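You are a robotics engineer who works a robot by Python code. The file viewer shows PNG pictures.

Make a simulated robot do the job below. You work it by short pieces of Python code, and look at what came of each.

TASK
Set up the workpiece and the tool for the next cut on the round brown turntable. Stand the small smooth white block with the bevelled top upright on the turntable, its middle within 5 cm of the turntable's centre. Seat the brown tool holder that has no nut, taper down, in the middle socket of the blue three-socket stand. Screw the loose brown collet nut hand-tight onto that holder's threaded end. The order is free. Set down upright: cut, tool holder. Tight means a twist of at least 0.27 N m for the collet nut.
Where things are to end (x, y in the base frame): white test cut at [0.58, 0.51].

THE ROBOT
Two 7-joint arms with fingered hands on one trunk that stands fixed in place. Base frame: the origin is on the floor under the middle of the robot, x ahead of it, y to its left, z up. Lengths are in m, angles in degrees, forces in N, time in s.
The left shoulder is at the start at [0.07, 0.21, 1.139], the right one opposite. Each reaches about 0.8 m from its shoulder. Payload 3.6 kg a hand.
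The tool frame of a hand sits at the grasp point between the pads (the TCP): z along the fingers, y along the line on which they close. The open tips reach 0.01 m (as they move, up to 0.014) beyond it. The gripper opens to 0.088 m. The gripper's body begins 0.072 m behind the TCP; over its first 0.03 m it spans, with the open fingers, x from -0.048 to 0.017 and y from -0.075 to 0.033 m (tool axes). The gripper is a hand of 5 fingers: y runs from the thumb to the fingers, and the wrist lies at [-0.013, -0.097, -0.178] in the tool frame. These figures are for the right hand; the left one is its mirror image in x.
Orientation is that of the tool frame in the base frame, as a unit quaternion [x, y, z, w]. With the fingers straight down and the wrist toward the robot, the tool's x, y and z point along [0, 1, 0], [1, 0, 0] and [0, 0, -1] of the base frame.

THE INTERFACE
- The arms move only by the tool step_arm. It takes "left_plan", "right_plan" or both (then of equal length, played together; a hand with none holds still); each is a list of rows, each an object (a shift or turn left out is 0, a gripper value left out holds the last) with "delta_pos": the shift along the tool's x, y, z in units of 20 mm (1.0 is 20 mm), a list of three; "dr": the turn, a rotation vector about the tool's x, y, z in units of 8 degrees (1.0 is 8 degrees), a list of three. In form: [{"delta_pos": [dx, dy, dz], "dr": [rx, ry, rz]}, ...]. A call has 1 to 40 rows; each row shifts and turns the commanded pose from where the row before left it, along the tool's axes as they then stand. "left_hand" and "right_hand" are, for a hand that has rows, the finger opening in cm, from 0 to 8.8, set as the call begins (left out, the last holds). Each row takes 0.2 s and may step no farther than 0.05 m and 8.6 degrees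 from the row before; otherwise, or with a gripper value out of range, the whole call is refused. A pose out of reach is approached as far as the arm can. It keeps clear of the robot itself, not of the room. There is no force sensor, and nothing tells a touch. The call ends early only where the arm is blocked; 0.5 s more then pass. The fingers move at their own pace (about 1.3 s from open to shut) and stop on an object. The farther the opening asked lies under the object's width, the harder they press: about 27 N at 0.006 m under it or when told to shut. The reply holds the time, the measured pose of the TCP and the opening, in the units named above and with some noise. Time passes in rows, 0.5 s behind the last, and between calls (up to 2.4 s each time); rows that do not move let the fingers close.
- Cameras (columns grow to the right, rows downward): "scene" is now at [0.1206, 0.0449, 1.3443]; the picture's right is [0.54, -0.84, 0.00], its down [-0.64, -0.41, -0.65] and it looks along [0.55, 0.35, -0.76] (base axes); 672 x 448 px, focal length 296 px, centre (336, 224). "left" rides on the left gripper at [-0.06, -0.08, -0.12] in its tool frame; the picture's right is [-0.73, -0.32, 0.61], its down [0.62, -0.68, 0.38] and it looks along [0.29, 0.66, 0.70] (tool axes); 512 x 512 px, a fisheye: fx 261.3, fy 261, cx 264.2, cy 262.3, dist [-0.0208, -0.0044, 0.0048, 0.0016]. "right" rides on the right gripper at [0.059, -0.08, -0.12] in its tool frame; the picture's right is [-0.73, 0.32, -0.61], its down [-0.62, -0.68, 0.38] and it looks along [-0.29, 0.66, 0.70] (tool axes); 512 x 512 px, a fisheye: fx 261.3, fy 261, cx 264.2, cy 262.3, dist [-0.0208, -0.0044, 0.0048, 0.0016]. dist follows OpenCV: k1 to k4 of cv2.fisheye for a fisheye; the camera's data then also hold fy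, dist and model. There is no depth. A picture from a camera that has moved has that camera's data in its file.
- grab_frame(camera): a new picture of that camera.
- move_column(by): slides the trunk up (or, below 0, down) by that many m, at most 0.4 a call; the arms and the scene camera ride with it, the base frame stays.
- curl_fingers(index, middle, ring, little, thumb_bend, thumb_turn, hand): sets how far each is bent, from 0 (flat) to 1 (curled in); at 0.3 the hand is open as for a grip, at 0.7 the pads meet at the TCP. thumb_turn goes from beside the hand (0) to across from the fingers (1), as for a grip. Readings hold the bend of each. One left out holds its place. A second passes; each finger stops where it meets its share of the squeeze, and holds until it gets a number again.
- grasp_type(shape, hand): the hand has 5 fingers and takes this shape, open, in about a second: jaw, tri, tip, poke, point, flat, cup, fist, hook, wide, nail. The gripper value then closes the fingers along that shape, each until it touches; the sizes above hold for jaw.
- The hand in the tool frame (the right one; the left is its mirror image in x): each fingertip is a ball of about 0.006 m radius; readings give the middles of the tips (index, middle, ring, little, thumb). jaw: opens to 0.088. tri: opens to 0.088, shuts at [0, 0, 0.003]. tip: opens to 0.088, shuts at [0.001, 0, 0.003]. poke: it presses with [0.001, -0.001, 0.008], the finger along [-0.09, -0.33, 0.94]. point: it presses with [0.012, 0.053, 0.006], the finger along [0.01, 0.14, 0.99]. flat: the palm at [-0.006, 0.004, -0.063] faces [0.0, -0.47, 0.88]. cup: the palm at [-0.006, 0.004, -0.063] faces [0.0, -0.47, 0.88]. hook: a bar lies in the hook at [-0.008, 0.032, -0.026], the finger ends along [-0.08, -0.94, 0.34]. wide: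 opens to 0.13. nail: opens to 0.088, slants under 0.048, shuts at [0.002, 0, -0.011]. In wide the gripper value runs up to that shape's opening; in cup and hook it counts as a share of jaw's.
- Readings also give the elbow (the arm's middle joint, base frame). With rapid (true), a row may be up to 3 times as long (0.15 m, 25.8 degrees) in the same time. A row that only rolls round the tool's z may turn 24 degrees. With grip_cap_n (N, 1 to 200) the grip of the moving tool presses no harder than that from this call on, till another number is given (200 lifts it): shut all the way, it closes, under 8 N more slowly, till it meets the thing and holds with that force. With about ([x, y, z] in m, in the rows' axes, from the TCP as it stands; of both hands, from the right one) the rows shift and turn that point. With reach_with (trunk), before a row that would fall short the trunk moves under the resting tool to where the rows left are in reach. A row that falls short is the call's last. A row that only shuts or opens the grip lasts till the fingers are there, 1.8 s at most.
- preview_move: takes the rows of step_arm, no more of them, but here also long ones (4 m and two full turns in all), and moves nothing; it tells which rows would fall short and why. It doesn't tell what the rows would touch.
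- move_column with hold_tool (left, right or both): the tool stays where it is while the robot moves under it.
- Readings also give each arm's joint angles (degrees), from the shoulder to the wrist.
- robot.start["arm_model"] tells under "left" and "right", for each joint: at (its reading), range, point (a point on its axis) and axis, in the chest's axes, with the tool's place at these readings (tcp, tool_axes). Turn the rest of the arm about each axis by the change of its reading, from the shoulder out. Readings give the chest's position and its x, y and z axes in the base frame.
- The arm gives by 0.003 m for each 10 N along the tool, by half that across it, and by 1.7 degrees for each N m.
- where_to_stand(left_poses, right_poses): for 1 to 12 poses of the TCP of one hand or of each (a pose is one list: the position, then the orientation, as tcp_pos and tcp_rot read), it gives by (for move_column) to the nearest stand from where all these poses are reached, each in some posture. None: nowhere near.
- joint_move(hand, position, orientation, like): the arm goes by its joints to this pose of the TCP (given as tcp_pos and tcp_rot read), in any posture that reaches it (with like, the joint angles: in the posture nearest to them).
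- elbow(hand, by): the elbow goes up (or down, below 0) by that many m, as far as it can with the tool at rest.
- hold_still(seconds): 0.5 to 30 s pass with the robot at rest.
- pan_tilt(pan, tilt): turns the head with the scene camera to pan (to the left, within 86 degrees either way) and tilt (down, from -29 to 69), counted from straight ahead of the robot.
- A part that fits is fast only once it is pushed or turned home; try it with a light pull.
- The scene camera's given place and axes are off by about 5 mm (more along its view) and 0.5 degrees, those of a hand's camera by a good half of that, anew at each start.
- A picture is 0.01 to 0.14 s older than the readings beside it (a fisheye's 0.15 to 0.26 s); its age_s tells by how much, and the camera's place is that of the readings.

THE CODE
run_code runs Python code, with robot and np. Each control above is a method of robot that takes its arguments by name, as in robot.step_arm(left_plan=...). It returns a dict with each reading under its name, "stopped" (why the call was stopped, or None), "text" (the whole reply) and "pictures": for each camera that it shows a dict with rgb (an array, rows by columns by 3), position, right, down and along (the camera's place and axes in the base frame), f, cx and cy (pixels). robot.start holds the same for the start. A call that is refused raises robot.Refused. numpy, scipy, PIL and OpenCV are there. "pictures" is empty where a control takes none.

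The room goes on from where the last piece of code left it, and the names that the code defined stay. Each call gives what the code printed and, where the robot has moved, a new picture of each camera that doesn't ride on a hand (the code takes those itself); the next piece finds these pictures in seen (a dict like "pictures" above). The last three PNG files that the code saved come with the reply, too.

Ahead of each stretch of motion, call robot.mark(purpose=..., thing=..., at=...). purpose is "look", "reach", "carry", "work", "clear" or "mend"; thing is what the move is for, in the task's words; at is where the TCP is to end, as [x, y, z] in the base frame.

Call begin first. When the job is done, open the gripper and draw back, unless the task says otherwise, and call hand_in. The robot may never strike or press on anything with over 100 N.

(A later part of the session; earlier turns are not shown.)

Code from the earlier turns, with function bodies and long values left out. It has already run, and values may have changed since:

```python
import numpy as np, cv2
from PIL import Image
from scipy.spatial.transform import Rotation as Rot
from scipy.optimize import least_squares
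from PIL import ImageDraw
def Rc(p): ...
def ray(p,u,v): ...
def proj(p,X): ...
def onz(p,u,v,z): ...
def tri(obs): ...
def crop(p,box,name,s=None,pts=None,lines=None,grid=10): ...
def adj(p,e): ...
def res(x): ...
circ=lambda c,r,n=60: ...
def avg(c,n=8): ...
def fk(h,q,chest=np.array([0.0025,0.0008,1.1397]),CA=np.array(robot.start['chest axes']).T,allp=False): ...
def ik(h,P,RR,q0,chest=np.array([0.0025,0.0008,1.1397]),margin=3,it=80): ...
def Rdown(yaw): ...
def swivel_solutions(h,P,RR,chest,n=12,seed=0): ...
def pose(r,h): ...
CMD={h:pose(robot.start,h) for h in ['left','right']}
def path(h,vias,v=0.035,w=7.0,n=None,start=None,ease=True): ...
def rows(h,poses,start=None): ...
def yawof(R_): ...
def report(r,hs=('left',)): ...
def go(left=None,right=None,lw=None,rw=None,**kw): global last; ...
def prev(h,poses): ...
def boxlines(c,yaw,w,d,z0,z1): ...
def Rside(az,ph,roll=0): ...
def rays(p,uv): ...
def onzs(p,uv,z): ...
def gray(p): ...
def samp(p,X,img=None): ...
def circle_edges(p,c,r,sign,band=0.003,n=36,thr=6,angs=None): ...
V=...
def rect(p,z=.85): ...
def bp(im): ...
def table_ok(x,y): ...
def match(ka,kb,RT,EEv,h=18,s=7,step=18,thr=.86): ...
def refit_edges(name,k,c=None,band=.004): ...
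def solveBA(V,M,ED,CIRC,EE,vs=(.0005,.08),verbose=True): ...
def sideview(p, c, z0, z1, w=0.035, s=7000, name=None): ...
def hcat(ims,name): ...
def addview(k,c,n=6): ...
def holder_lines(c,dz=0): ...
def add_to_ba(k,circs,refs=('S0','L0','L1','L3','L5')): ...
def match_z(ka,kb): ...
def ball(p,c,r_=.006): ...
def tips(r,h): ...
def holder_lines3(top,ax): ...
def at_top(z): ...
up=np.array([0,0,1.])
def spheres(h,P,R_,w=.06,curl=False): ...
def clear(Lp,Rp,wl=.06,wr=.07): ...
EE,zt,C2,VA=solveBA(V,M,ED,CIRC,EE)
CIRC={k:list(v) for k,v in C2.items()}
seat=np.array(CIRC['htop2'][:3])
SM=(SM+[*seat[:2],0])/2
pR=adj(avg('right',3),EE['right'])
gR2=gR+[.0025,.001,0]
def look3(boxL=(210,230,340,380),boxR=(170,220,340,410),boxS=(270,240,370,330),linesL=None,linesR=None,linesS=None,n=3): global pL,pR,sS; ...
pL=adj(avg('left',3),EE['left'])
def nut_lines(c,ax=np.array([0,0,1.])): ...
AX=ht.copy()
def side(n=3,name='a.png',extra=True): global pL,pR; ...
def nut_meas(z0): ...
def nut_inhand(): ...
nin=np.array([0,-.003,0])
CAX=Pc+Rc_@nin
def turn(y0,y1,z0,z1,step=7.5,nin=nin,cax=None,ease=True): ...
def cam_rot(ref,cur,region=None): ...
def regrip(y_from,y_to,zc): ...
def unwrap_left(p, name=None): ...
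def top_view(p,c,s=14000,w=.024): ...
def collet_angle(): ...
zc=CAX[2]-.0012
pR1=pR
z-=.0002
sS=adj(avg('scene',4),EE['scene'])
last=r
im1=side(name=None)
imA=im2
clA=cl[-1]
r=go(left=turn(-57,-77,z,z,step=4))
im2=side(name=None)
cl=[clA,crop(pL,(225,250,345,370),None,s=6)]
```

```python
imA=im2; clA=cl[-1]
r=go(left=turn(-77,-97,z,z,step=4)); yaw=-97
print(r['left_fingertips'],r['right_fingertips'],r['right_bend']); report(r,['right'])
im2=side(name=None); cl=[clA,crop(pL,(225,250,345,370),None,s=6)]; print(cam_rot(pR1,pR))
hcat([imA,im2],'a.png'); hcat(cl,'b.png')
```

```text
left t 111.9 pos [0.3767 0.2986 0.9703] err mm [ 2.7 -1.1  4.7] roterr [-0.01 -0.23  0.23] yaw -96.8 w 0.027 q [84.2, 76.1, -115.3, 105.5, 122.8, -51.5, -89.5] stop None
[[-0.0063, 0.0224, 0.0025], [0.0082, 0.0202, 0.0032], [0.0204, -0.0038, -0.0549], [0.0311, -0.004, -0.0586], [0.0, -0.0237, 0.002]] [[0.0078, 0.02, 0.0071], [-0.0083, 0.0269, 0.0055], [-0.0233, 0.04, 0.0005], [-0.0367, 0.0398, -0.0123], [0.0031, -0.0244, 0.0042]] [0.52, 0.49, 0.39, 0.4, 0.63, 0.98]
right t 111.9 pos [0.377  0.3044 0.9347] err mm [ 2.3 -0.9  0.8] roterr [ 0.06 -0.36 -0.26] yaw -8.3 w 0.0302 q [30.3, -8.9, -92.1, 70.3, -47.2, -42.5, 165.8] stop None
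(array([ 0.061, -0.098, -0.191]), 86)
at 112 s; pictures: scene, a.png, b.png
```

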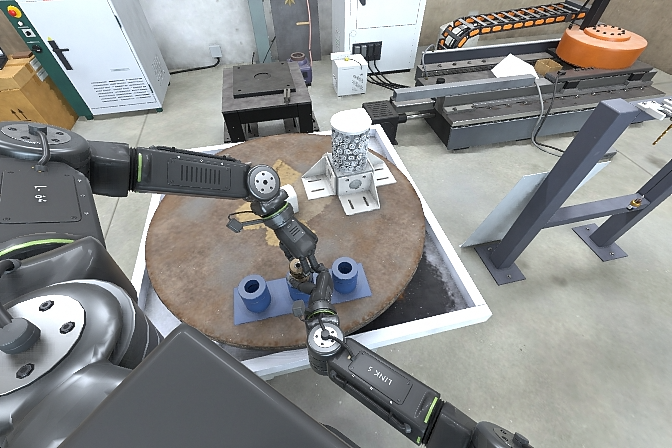

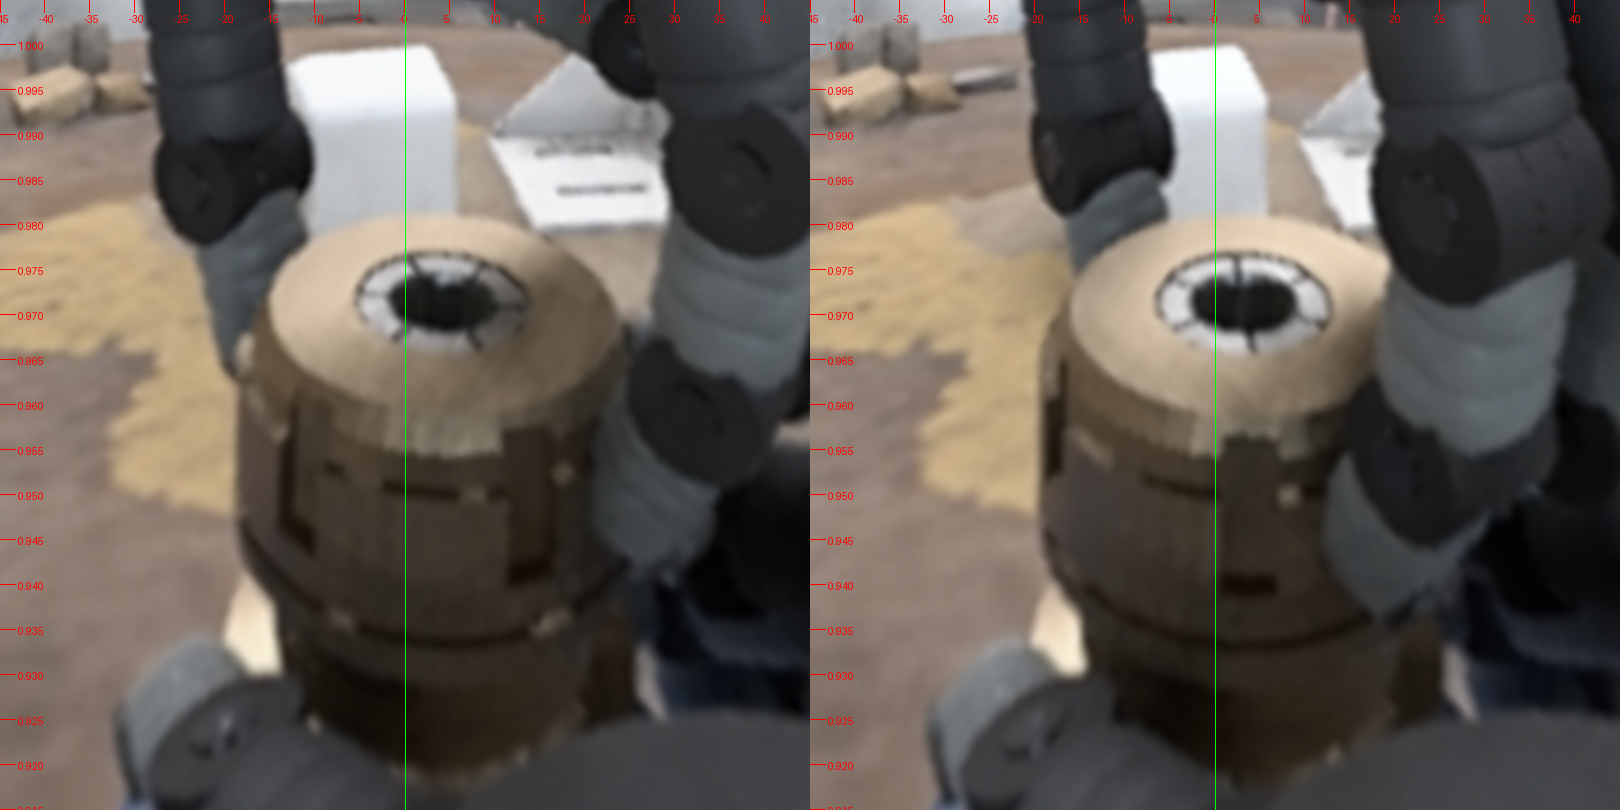

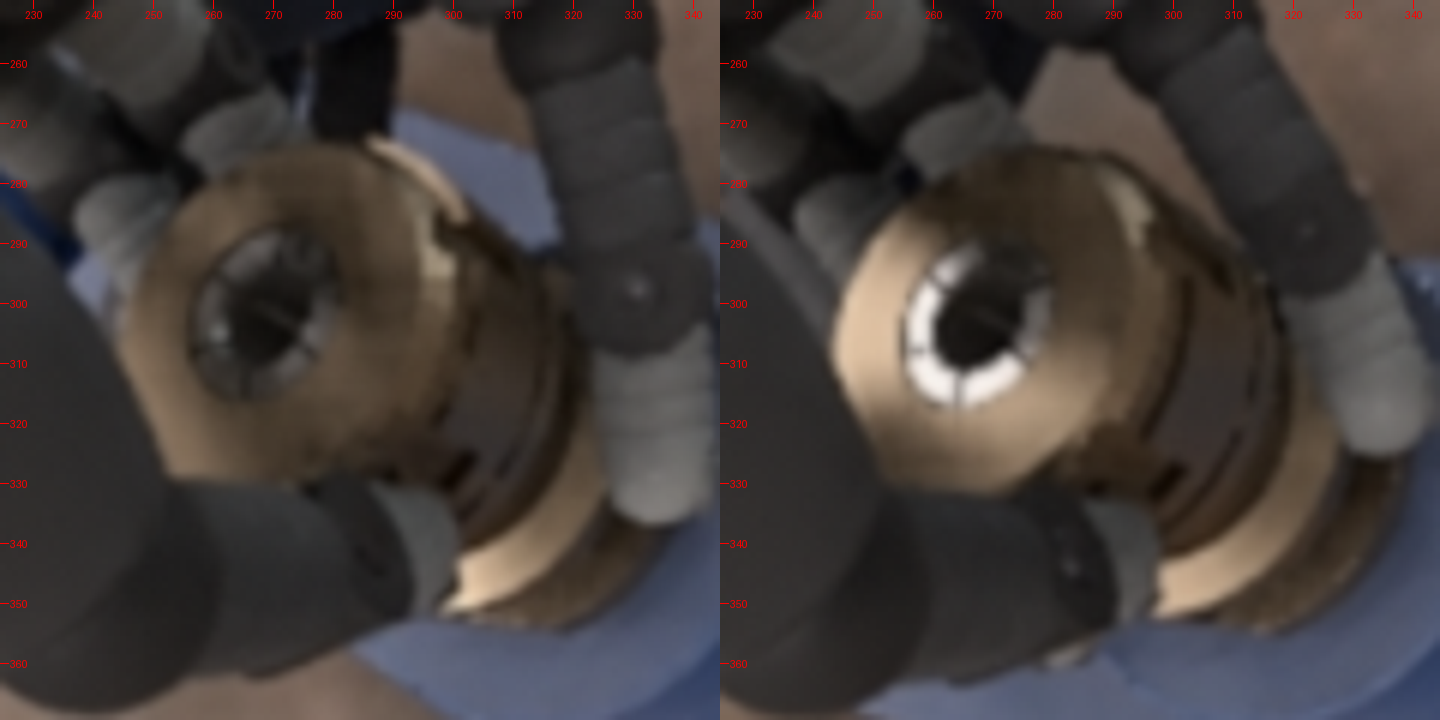

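```python
def cam_rotL(ref,cur):
    a=gray(ref); b=gray(cur); m=np.zeros(a.shape,np.uint8); cv2.circle(m,(264,262),275,255,-1)
    b=b*np.median(a[m>0])/np.median(b[m>0]); a=a.clip(0,255).astype(np.uint8); b=b.clip(0,255).astype(np.uint8)
    pts=cv2.goodFeaturesToTrack(a,800,.004,5,mask=m).reshape(-1,2)
    d=rays(ref,pts); X=onzs(ref,pts,.84); far=(d[:,2]>-.02)|(np.linalg.norm(X[:,:2]-[.58,.51],axis=1)>.85)
    far&=~((pts[:,0]<260)&(pts[:,1]>205)); pts=pts[far]
    p2,st,er=cv2.calcOpticalFlowPyrLK(a,b,pts.astype(np.float32),None,winSize=(15,15),maxLevel=2)
    ok=(st.ravel()==1)&(er.ravel()<8)&(np.linalg.norm(p2-pts,axis=1)<12)
    d1=rays(ref,pts[ok]); d2=rays(ref,p2[ok]); keep=np.ones(len(d1),bool)
    for thr in [.02,.006,.002,.001]:
        Rr_=Rot.align_vectors(d1[keep],d2[keep])[0]; e=np.linalg.norm(Rr_.apply(d2)-d1,axis=1); keep=e<max(thr,np.median(e)*1.2)
    return np.degrees(Rr_.as_rotvec()).round(3),int(keep.sum())
imA=side(n=5,name=None); clA=crop(pL,(225,250,345,370),None,s=6); pLa,pRa=pL,pR
robot.mark(purpose='mend',thing='brown tool holder (it slipped in the steadying hand)',at=gR2.tolist())
r=robot.curl_fingers(index=.42,middle=.42,thumb_bend=.42,thumb_turn=1.0,hand='right'); last=r; report(r,['left','right'])
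print(r['left_fingertips'],r['right_fingertips'],r['right_bend'])
im2=side(n=5,name=None); print('left',cam_rotL(pLa,pL),'right',cam_rot(pRa,pR),cam_rot(pR1,pR))
hcat([imA,im2],'a.png'); hcat([clA,crop(pL,(225,250,345,370),None,s=6)],'b.png')
Image.fromarray(pL['rgb']).resize((1024,1024),Image.BICUBIC).save('c.png')
```

```text
left t 113.2 pos [0.3735 0.299  0.9695] err mm [-0.5 -0.7  3.9] roterr [-0.12 -0.11 -0.34] yaw -97.3 w 0.027 q [84.1, 75.8, -115.3, 105.1, 123.1, -51.9, -90.1] stop None
right t 113.2 pos [0.3752 0.3047 0.9333] err mm [ 0.5 -0.6 -0.6] roterr [-0.03 -0.06  0.04] yaw -8.0 w 0.0655 q [30.3, -8.7, -92.2, 70.5, -46.8, -42.2, 165.7] stop None
[[-0.0074, 0.0207, 0.003], [0.0068, 0.0202, 0.0029], [0.0204, -0.0038, -0.0549], [0.0311, -0.004, -0.0586], [0.0043, -0.0239, 0.0017]] [[0.0052, 0.0419, 0.0041], [-0.0087, 0.0364, 0.0031], [-0.0233, 0.04, 0.0005], [-0.0367, 0.0398, -0.0123], [-0.0001, -0.038, 0.0029]] [0.35, 0.42, 0.39, 0.4, 0.42, 0.99]
left (array([ 0.058,  0.111, -1.31 ]), 131) right (array([-0.009,  0.247,  0.412]), 100) (array([0.037, 0.155, 0.209]), 88)
at 113 s; pictures: scene, a.png, b.png, c.png
```

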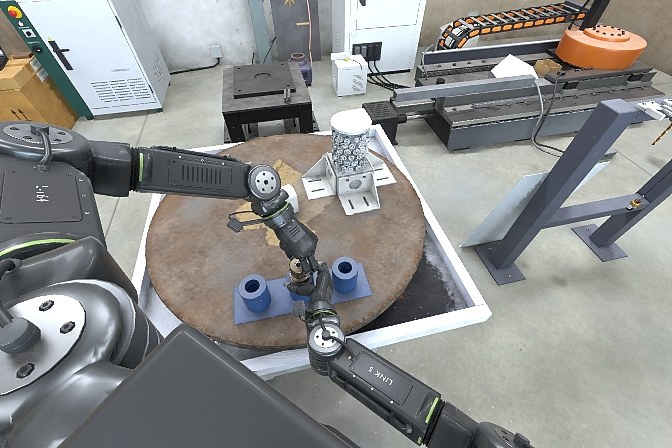

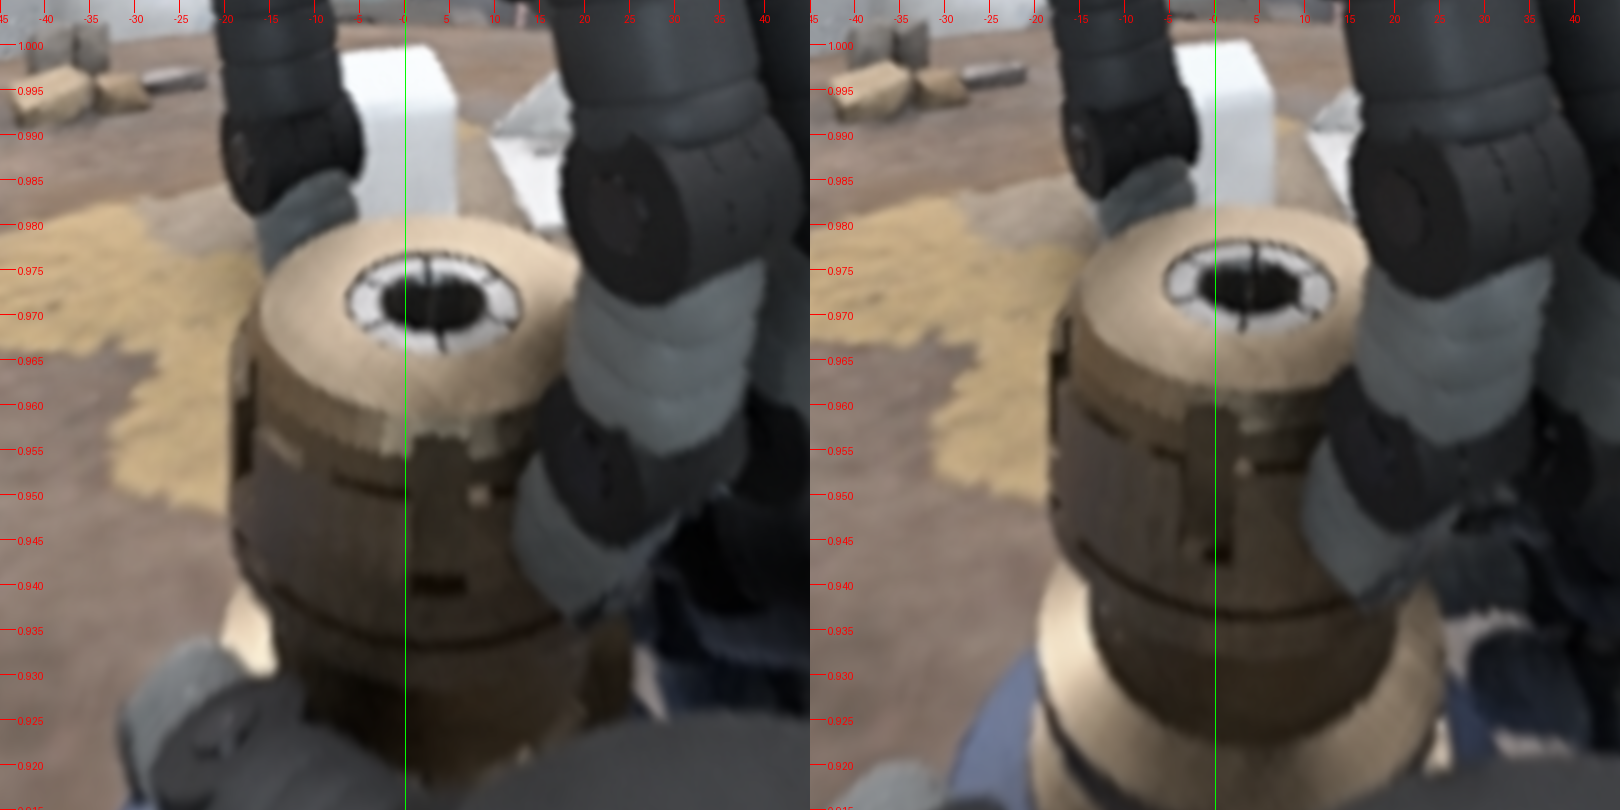

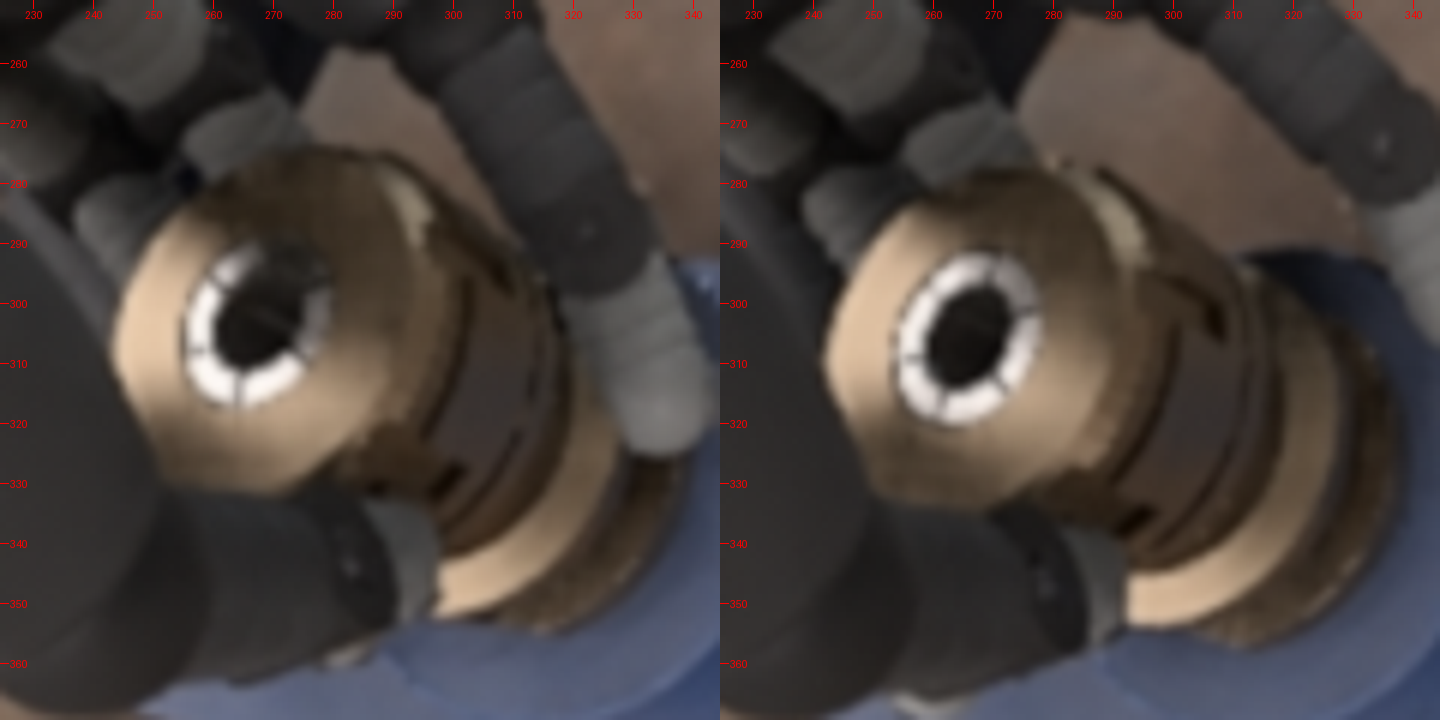

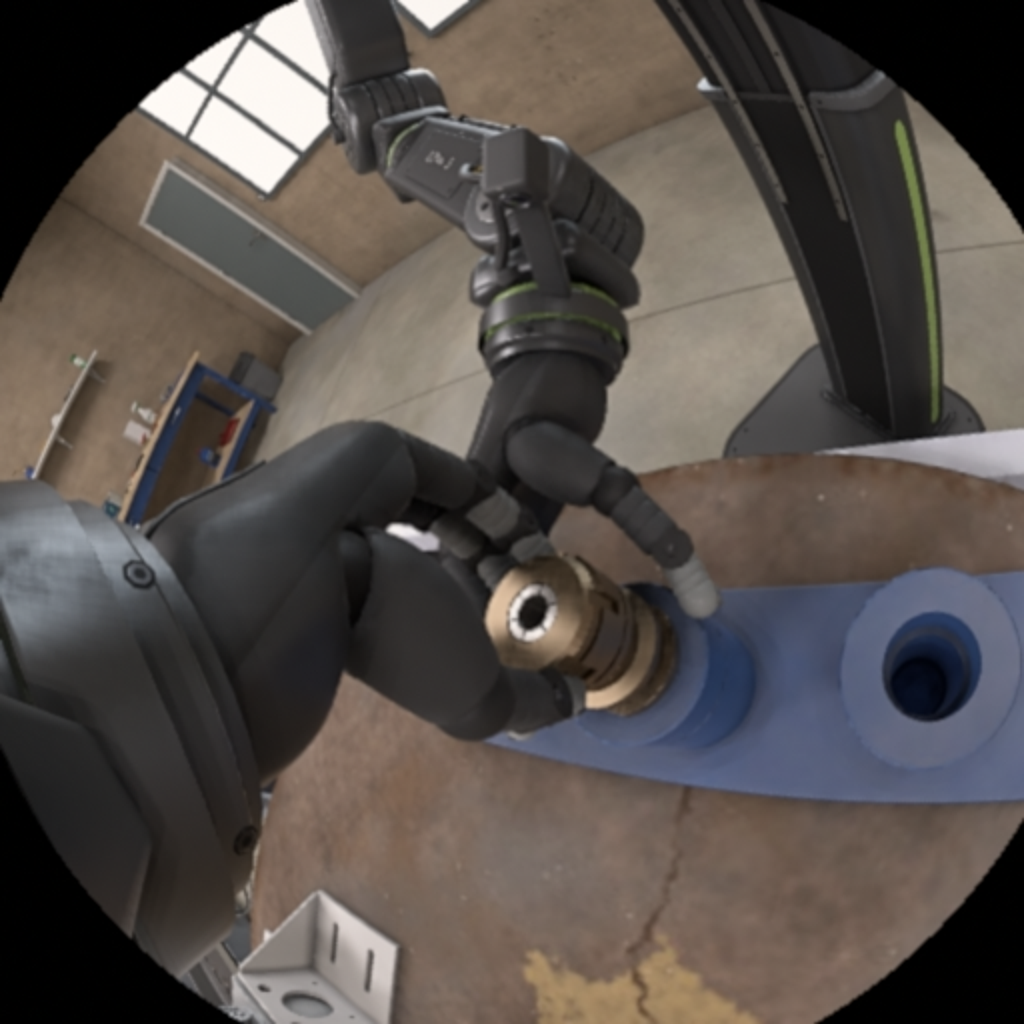

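```python
Rr2=Rside(82,20,-7)
gR3=gR2+[-.0008,0,-.0018]
T=np.array([[.005,.022,.003],[-.009,.027,.003],[-.023,.037,0],[0,-.027,.003]])
print(gR3+T@Rr2.T-[*SM[:2],0])
plR=path('right',[(gR3,Rr2)],n=4)
print(robot.preview_move(right_plan=rows('right',plR))['text'][:100])
stL=(np.array([CAX[0],CAX[1],zc+.002])-Rdown(-97)@(nin*.7),Rdown(-97))
r=go(left=[CMD['left']]+path('left',[stL],n=3),right=plR,lw=5.2,rw=7.0)
print(r['right_fingertips'],r['right_shape']); print(tips(r,'right')-[*SM[:2],0])
pL=adj(avg('left',4),EE['left']); pR=adj(avg('right',4),EE['right'])
crop(pR,(150,200,350,420),'a.png',s=5,lines=[ball(pR,t) for t in tips(last,'right')[[0,1,2,4]]]+holder_lines3(seat,up)[3:6])
crop(pL,(220,230,390,400),'b.png',s=6,lines=holder_lines3(seat,up)[:1]+[circ(CIRC['sockM'][:3],.031)])
```

```text
[[ 0.0227  0.0034  0.9383]
 [ 0.0287 -0.002   0.9258]
 [ 0.0392 -0.0107  0.9149]
 [-0.0253  0.0064  0.928 ]]
every row is in reach
right fingertips at the last pose, as now bent (base frame): [[0.415, 0.304, 0
left t 114.6 pos [0.374  0.2997 0.9716] err mm [-0.1 -0.9  4.3] roterr [-0.01 -0.11 -0.34] yaw -97.3 w 0.0532 q [84.2, 76.1, -115.3, 105.3, 122.9, -52.1, -90.0] stop None
right t 114.6 pos [0.3742 0.3041 0.9325] err mm [ 0.3 -1.2  0.4] roterr [-0.15  0.06  0.04] yaw -5.5 w 0.07 q [29.5, -8.6, -92.2, 68.4, -55.6, -40.1, 167.5] stop None
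[[0.0048, 0.0418, 0.0031], [-0.0092, 0.0411, 0.0033], [-0.0233, 0.04, 0.0005], [-0.0367, 0.0398, -0.0123], [-0.0011, -0.0418, 0.0022]] jaw
[[ 0.0426  0.0004  0.9407]
 [ 0.043  -0.0044  0.9275]
 [ 0.0426 -0.0119  0.9152]
 [ 0.0417 -0.0285  0.9071]
 [-0.0397  0.0054  0.926 ]]
at 115 s; pictures: scene, a.png, b.png
```

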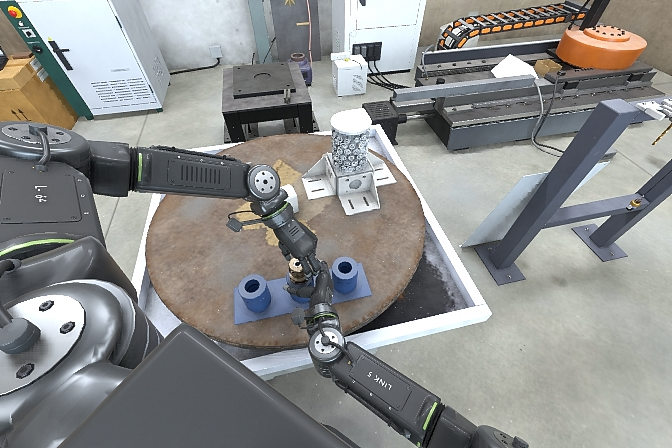

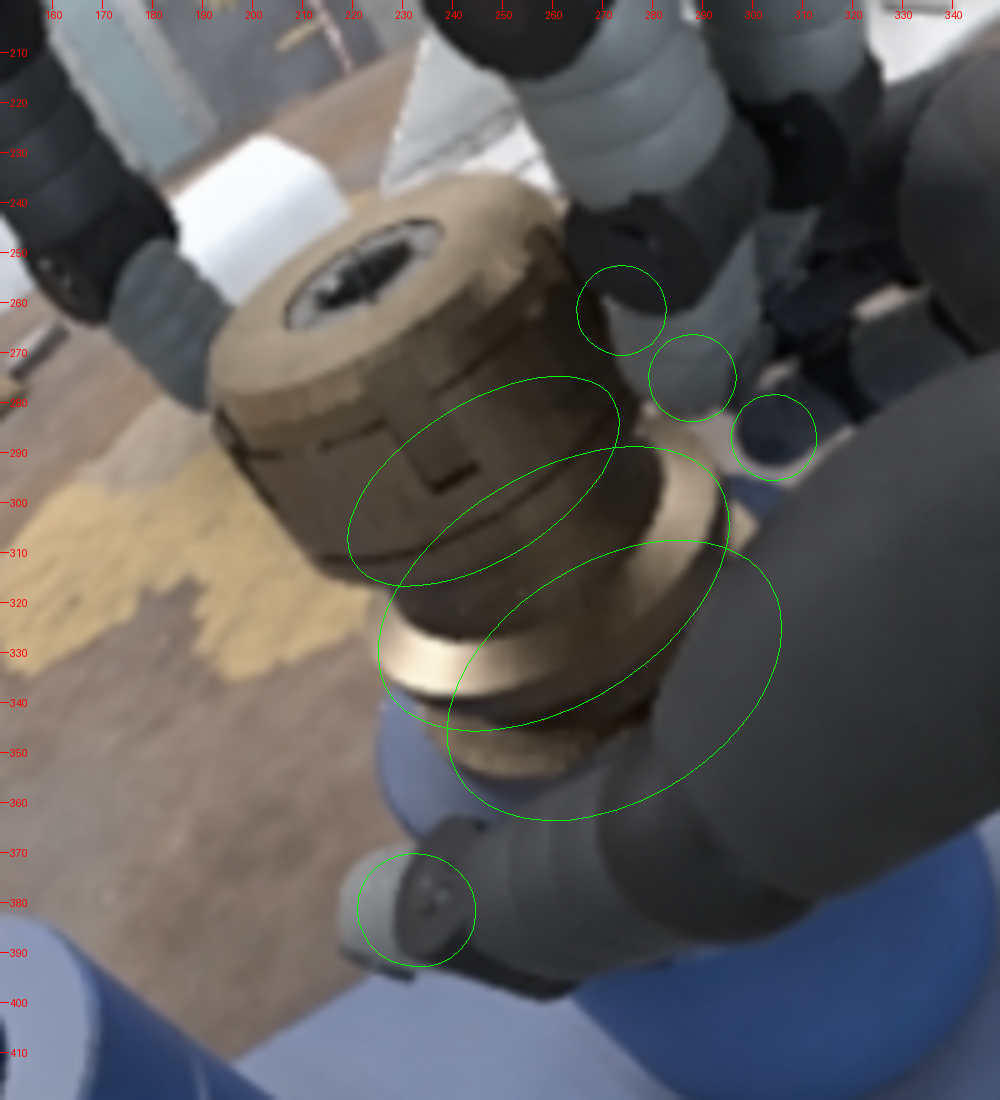

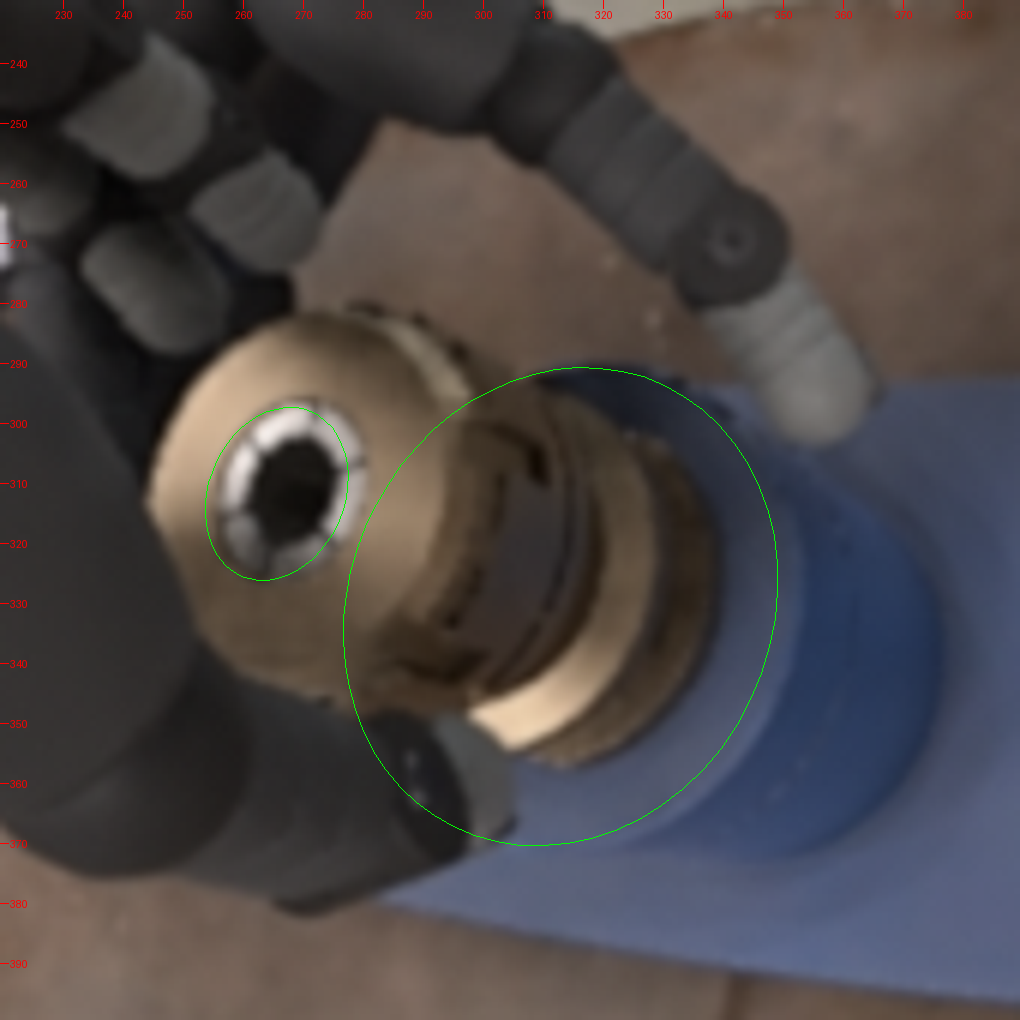

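```python
pRb=pR
robot.mark(purpose='reach',thing='brown tool holder (steady it at the flange)',at=gR3.tolist())
r=go(right=[CMD['right']]*6,rw=2.8,grip_cap_n=200)
print(r['right_fingertips'],r['right_bend']); print(tips(r,'right')-[*SM[:2],0])
pL=adj(avg('left',4),EE['left']); pR=adj(avg('right',4),EE['right']); print(cam_rot(pRb,pR))
crop(pR,(150,200,350,420),'a.png',s=5)
crop(pL,(220,230,390,400),'b.png',s=6)
```

```text
right t 117.2 pos [0.3747 0.3034 0.9356] err mm [ 0.8 -1.9  3.5] roterr [-0.05 -0.45 -0.21] yaw -5.8 w 0.0318 q [29.6, -8.7, -92.2, 68.4, -56.3, -40.4, 167.6] stop None
[[0.0063, 0.0211, 0.0025], [-0.0094, 0.0217, 0.003], [-0.0241, 0.0308, -0.0009], [-0.036, 0.0243, -0.0104], [-0.0004, -0.022, 0.0015]] [0.56, 0.55, 0.47, 0.55, 0.54, 1.0]
[[ 0.0224  0.0015  0.9432]
 [ 0.0243 -0.0036  0.9285]
 [ 0.0339 -0.0134  0.9172]
 [ 0.0272 -0.0258  0.9086]
 [-0.0197  0.0025  0.932 ]]
(array([-0.022, -0.9  ,  0.18 ]), 141)
at 117 s; pictures: scene, a.png, b.png
```

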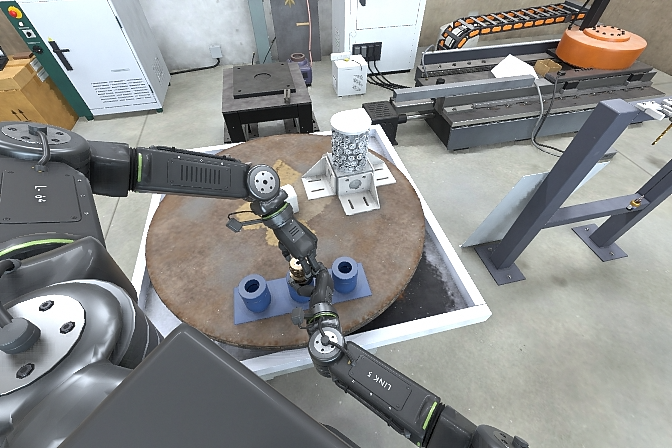

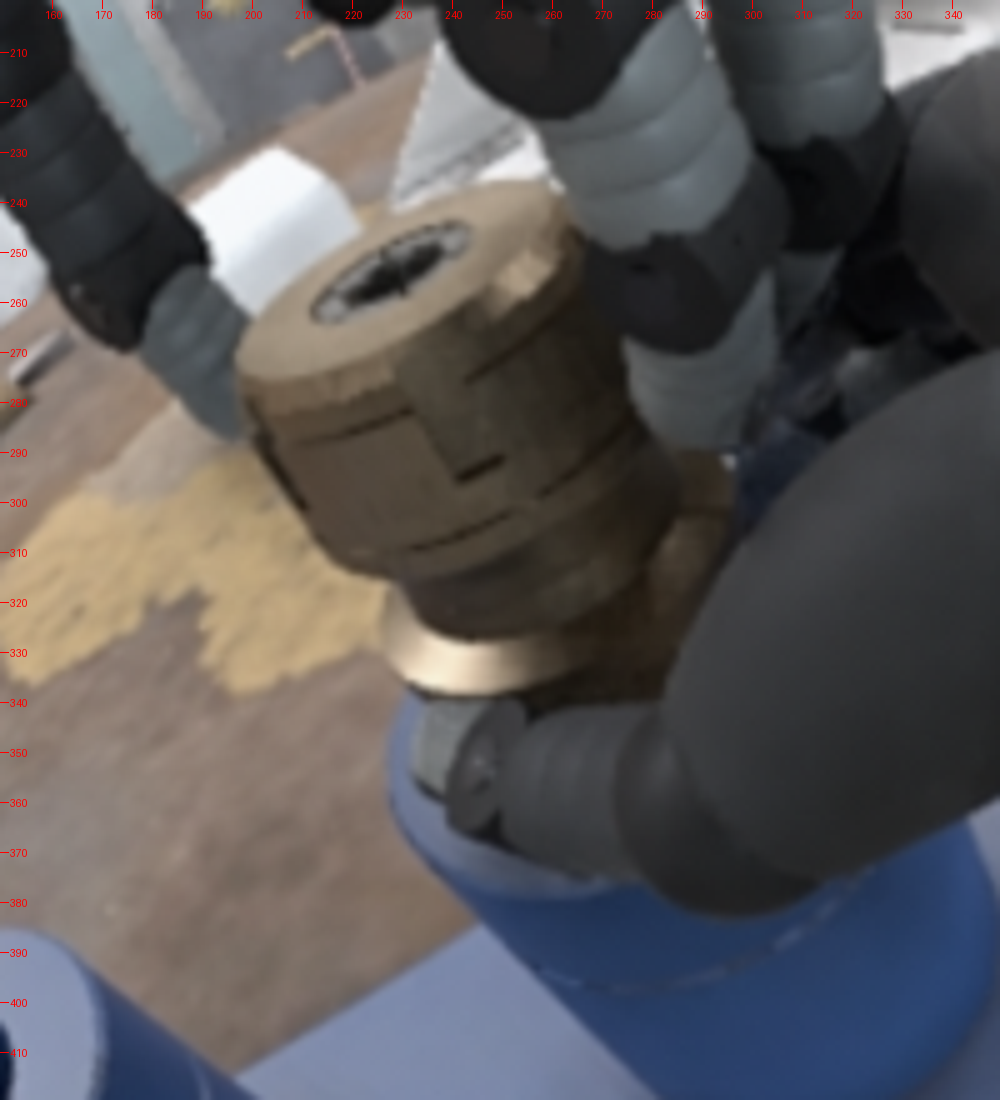

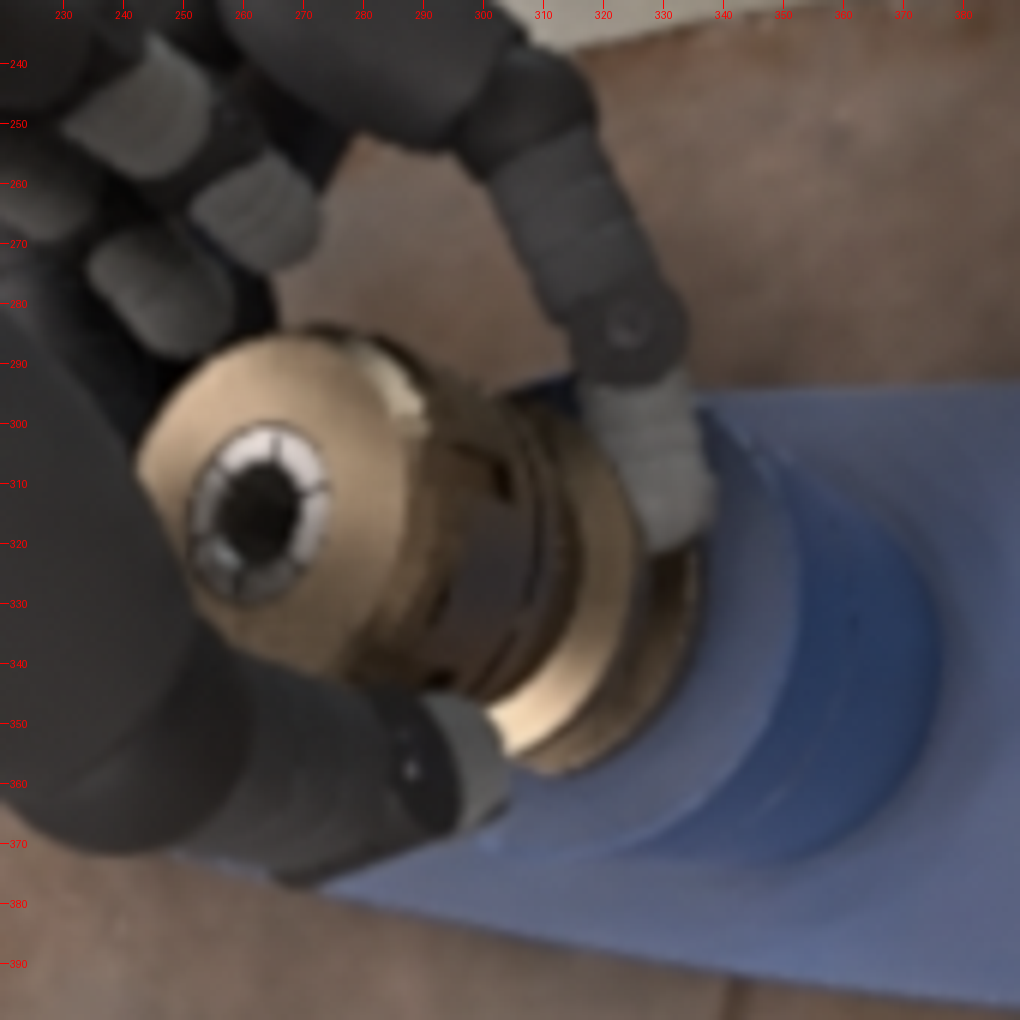

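```python
P,R_=pose(last,'left'); uv=nut_inhand()[1]
Pv=V['L13'][1]; # nominal mount
c=onz(pL,*uv,P[2]+.004); cam_t=R_.T@(pL['position']-P); nt_t=R_.T@(c-P); print(uv,nt_t)
Pc,Rc_=CMD['left']
CAX2=Pc+Rc_@np.array([nt_t[0],nt_t[1],0]); print(CAX2,CAX)
CAX2=0.7*CAX2+0.3*np.array([CAX[0],CAX[1],CAX2[2]])
nin2=np.array([0,-.002,0]); z=zc-.0005
robot.mark(purpose='work',thing='brown collet nut (tighten)',at=CAX2.tolist())
st=(np.array([CAX2[0],CAX2[1],z])-Rdown(-97)@nin2,Rdown(-97))
r=go(left=[st]*4,lw=2.2,grip_cap_n=200); print(r['left_fingertips'],r['right_fingertips'])
def snap(n=4):
    global pL,pR
    pL=adj(avg('left',n),EE['left']); pR=adj(avg('right',n),EE['right'])
    return crop(pL,(230,255,350,375),None,s=6),crop(pR,(170,210,310,370),None,s=5)
s0=snap(); pRc=pR; pLc=pL
r=go(left=turn(-97,-122,z,z,step=4,nin=nin2,cax=CAX2)); yaw=-122
print(r['left_fingertips'],r['right_fingertips']); report(r,['right'])
s1=snap(); print(cam_rot(pRc,pR))
hcat([s0[0],s1[0]],'a.png'); hcat([s0[1],s1[1]],'b.png')
```

```text
[263.1 314.7] [-0.0004 -0.0057 -0.004 ]
[0.3744 0.3063 0.9673] [0.3744 0.3027 0.9665]
left t 118.6 pos [0.3745 0.3015 0.9677] err mm [ 0.4 -1.7  2.9] roterr [ 0.    0.   -0.34] yaw -97.3 w 0.0291 q [83.8, 76.0, -115.2, 104.7, 123.1, -52.1, -90.6] stop None
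[[-0.0064, 0.0207, 0.0032], [0.0092, 0.0225, 0.0026], [0.0217, -0.0065, -0.051], [0.0303, -0.0072, -0.0558], [0.001, -0.0249, 0.003]] [[0.0063, 0.0211, 0.0025], [-0.0075, 0.021, 0.0027], [-0.0241, 0.0308, -0.0009], [-0.0348, 0.0244, -0.0101], [-0.0004, -0.022, 0.0015]]
left t 120.8 pos [0.3712 0.3028 0.9683] err mm [-2.1 -0.7  3.5] roterr [ 0.    0.   -0.16] yaw -122.2 w 0.0275 q [85.9, 68.7, -116.5, 98.9, 124.0, -66.6, -108.7] stop None
[[-0.0068, 0.0184, 0.0037], [0.0067, 0.0219, 0.0023], [0.0209, -0.0037, -0.0556], [0.0314, -0.0042, -0.0588], [-0.0031, -0.024, 0.0016]] [[0.0063, 0.0211, 0.0025], [-0.0088, 0.0221, 0.0028], [-0.0217, 0.0311, 0.0002], [-0.0348, 0.0244, -0.0101], [0.001, -0.0221, 0.0013]]
right t 120.8 pos [0.3748 0.303  0.9357] err mm [ 0.9 -2.3  3.6] roterr [ 0.1  -0.67 -0.34] yaw -6.0 w 0.0315 q [29.6, -8.5, -92.1, 69.0, -55.9, -40.6, 167.1] stop None
(array([ 0.021, -0.073, -0.163]), 99)
at 121 s; pictures: scene, a.png, b.png
```

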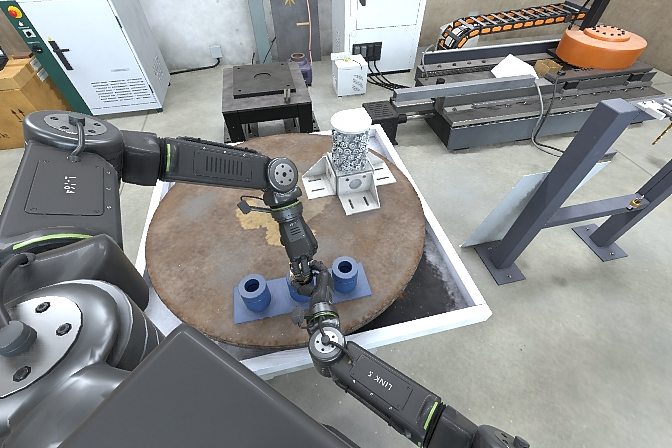

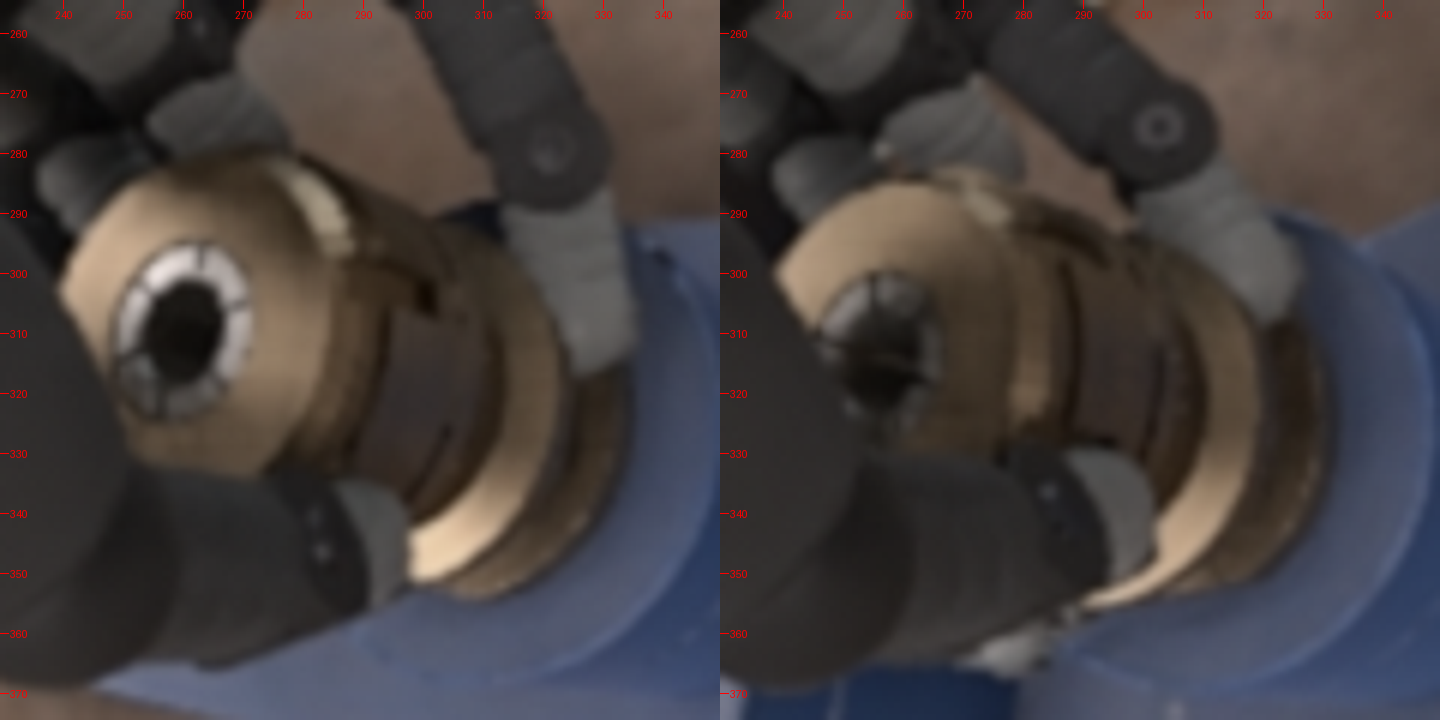

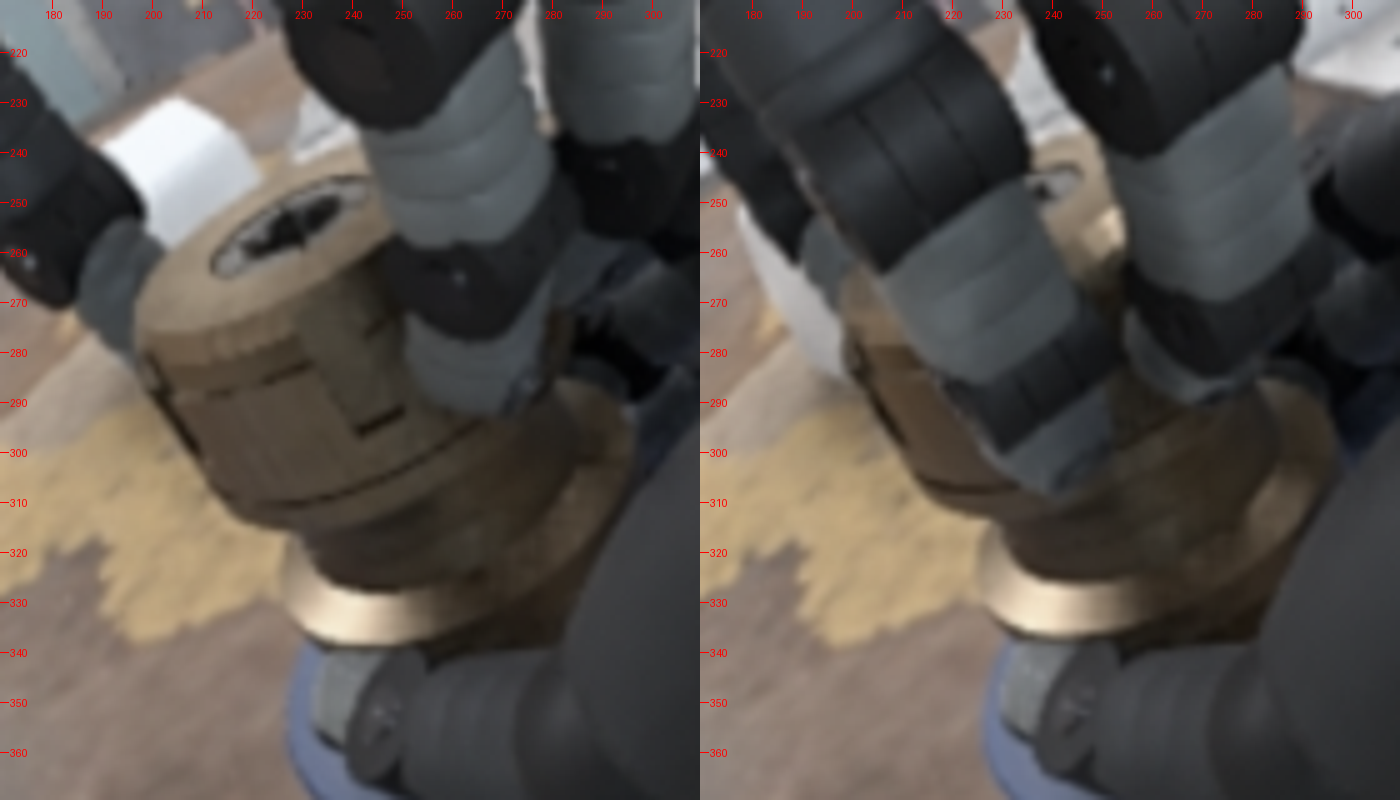

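```python
pLd,pRd=pL,pR; rd=last
r=go(left=[CMD['left']]*3,lw=5.2); print(r['left_fingertips'],r['right_fingertips']); report(r,['right'])
s2=snap(5); print('left',cam_rotL(pLd,pL),'right',cam_rot(pRd,pR),cam_rot(pRc,pR))
for rr in (rd,r):
    P_,R_=fk('left',rr['left_joint angles'],np.array(rr['chest position']),np.array(rr['chest axes']).T); print(P_,yawof(R_))
def topv(p,uv):
    c=onz(p,*uv,.9745); im=top_view(p,c); 
    a=np.radians(np.arange(0,360,.25)); d=np.arange(0,.024,.0001)
    X=c+.0205*np.stack([np.cos(a),np.sin(a),0*a],-1)[None]-d[:,None,None]*np.array([0,0,1.])
    X2=c+np.arange(.004,.010,.0001)[:,None,None]*np.stack([np.cos(a),np.sin(a),0*a],-1)[None]
    u=np.vstack([samp(p,X2)/2,samp(p,X)]); im=Image.fromarray((255*(u/110).clip(0,1)).astype(np.uint8)).convert('RGB'); dr=ImageDraw.Draw(im)
    for t in range(0,360,10): dr.line([t*4,0,t*4,8],fill=(255,0,0)); dr.text((t*4-6,9),str(t),fill=(255,0,0))
    return im
hcat([s1[0],s2[0]],'a.png'); hcat([s1[1],s2[1]],'b.png')
def hole_uv(p,uv0):
    c=onz(p,*uv0,.9745)
    for it in range(3):
        e=circle_edges(p,c,.0053,1,band=.002,thr=4); X=onzs(p,e,c[2])[:,:2]
        s=least_squares(lambda x:np.linalg.norm(X-x[:2],axis=1)-x[2],[*c[:2],.0053],loss='soft_l1',f_scale=.0002); c[:2]=s.x[:2]
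    return proj(p,c)[0]
ims=[topv(p_,hole_uv(p_,uv0)) for p_,uv0 in [(pLa,(267,303)),(pLc,(260,310)),(pL,(259,312))]]
o=Image.new('RGB',(1440,sum(i.size[1] for i in ims))); y=0
for i in ims: o.paste(i,(0,y)); y+=i.size[1]
o.save('c.png')
```

```text
left t 122.5 pos [0.3733 0.3016 0.9673] err mm [-0.  -1.9  2.5] roterr [-0.03 -0.11 -0.41] yaw -122.4 w 0.0525 q [85.8, 68.4, -116.4, 98.7, 124.0, -66.5, -108.9] stop None
[[-0.0064, 0.0317, 0.004], [0.0077, 0.0312, 0.0033], [0.0213, -0.0057, -0.0472], [0.0298, -0.0069, -0.0513], [-0.0005, -0.0334, 0.003]] [[0.0063, 0.0211, 0.0025], [-0.0088, 0.0221, 0.0028], [-0.0236, 0.0302, 0.0002], [-0.0348, 0.0244, -0.0101], [0.001, -0.0221, 0.0013]]
right t 122.5 pos [0.3747 0.3032 0.9357] err mm [ 0.8 -2.1  3.6] roterr [-0.13 -0.61 -0.13] yaw -5.7 w 0.0314 q [29.7, -8.5, -92.2, 69.0, -55.9, -40.5, 167.0] stop None
left (array([-0.04 , -0.236, -0.583]), 123) right (array([-0.075, -0.159,  0.373]), 131) (array([ 0.022, -0.029, -0.02 ]), 107)
[0.3703 0.3029 0.9697] -122.16729648925896
[0.3724 0.3008 0.97  ] -122.39410846806653
at 123 s; pictures: scene, a.png, b.png, c.png
```

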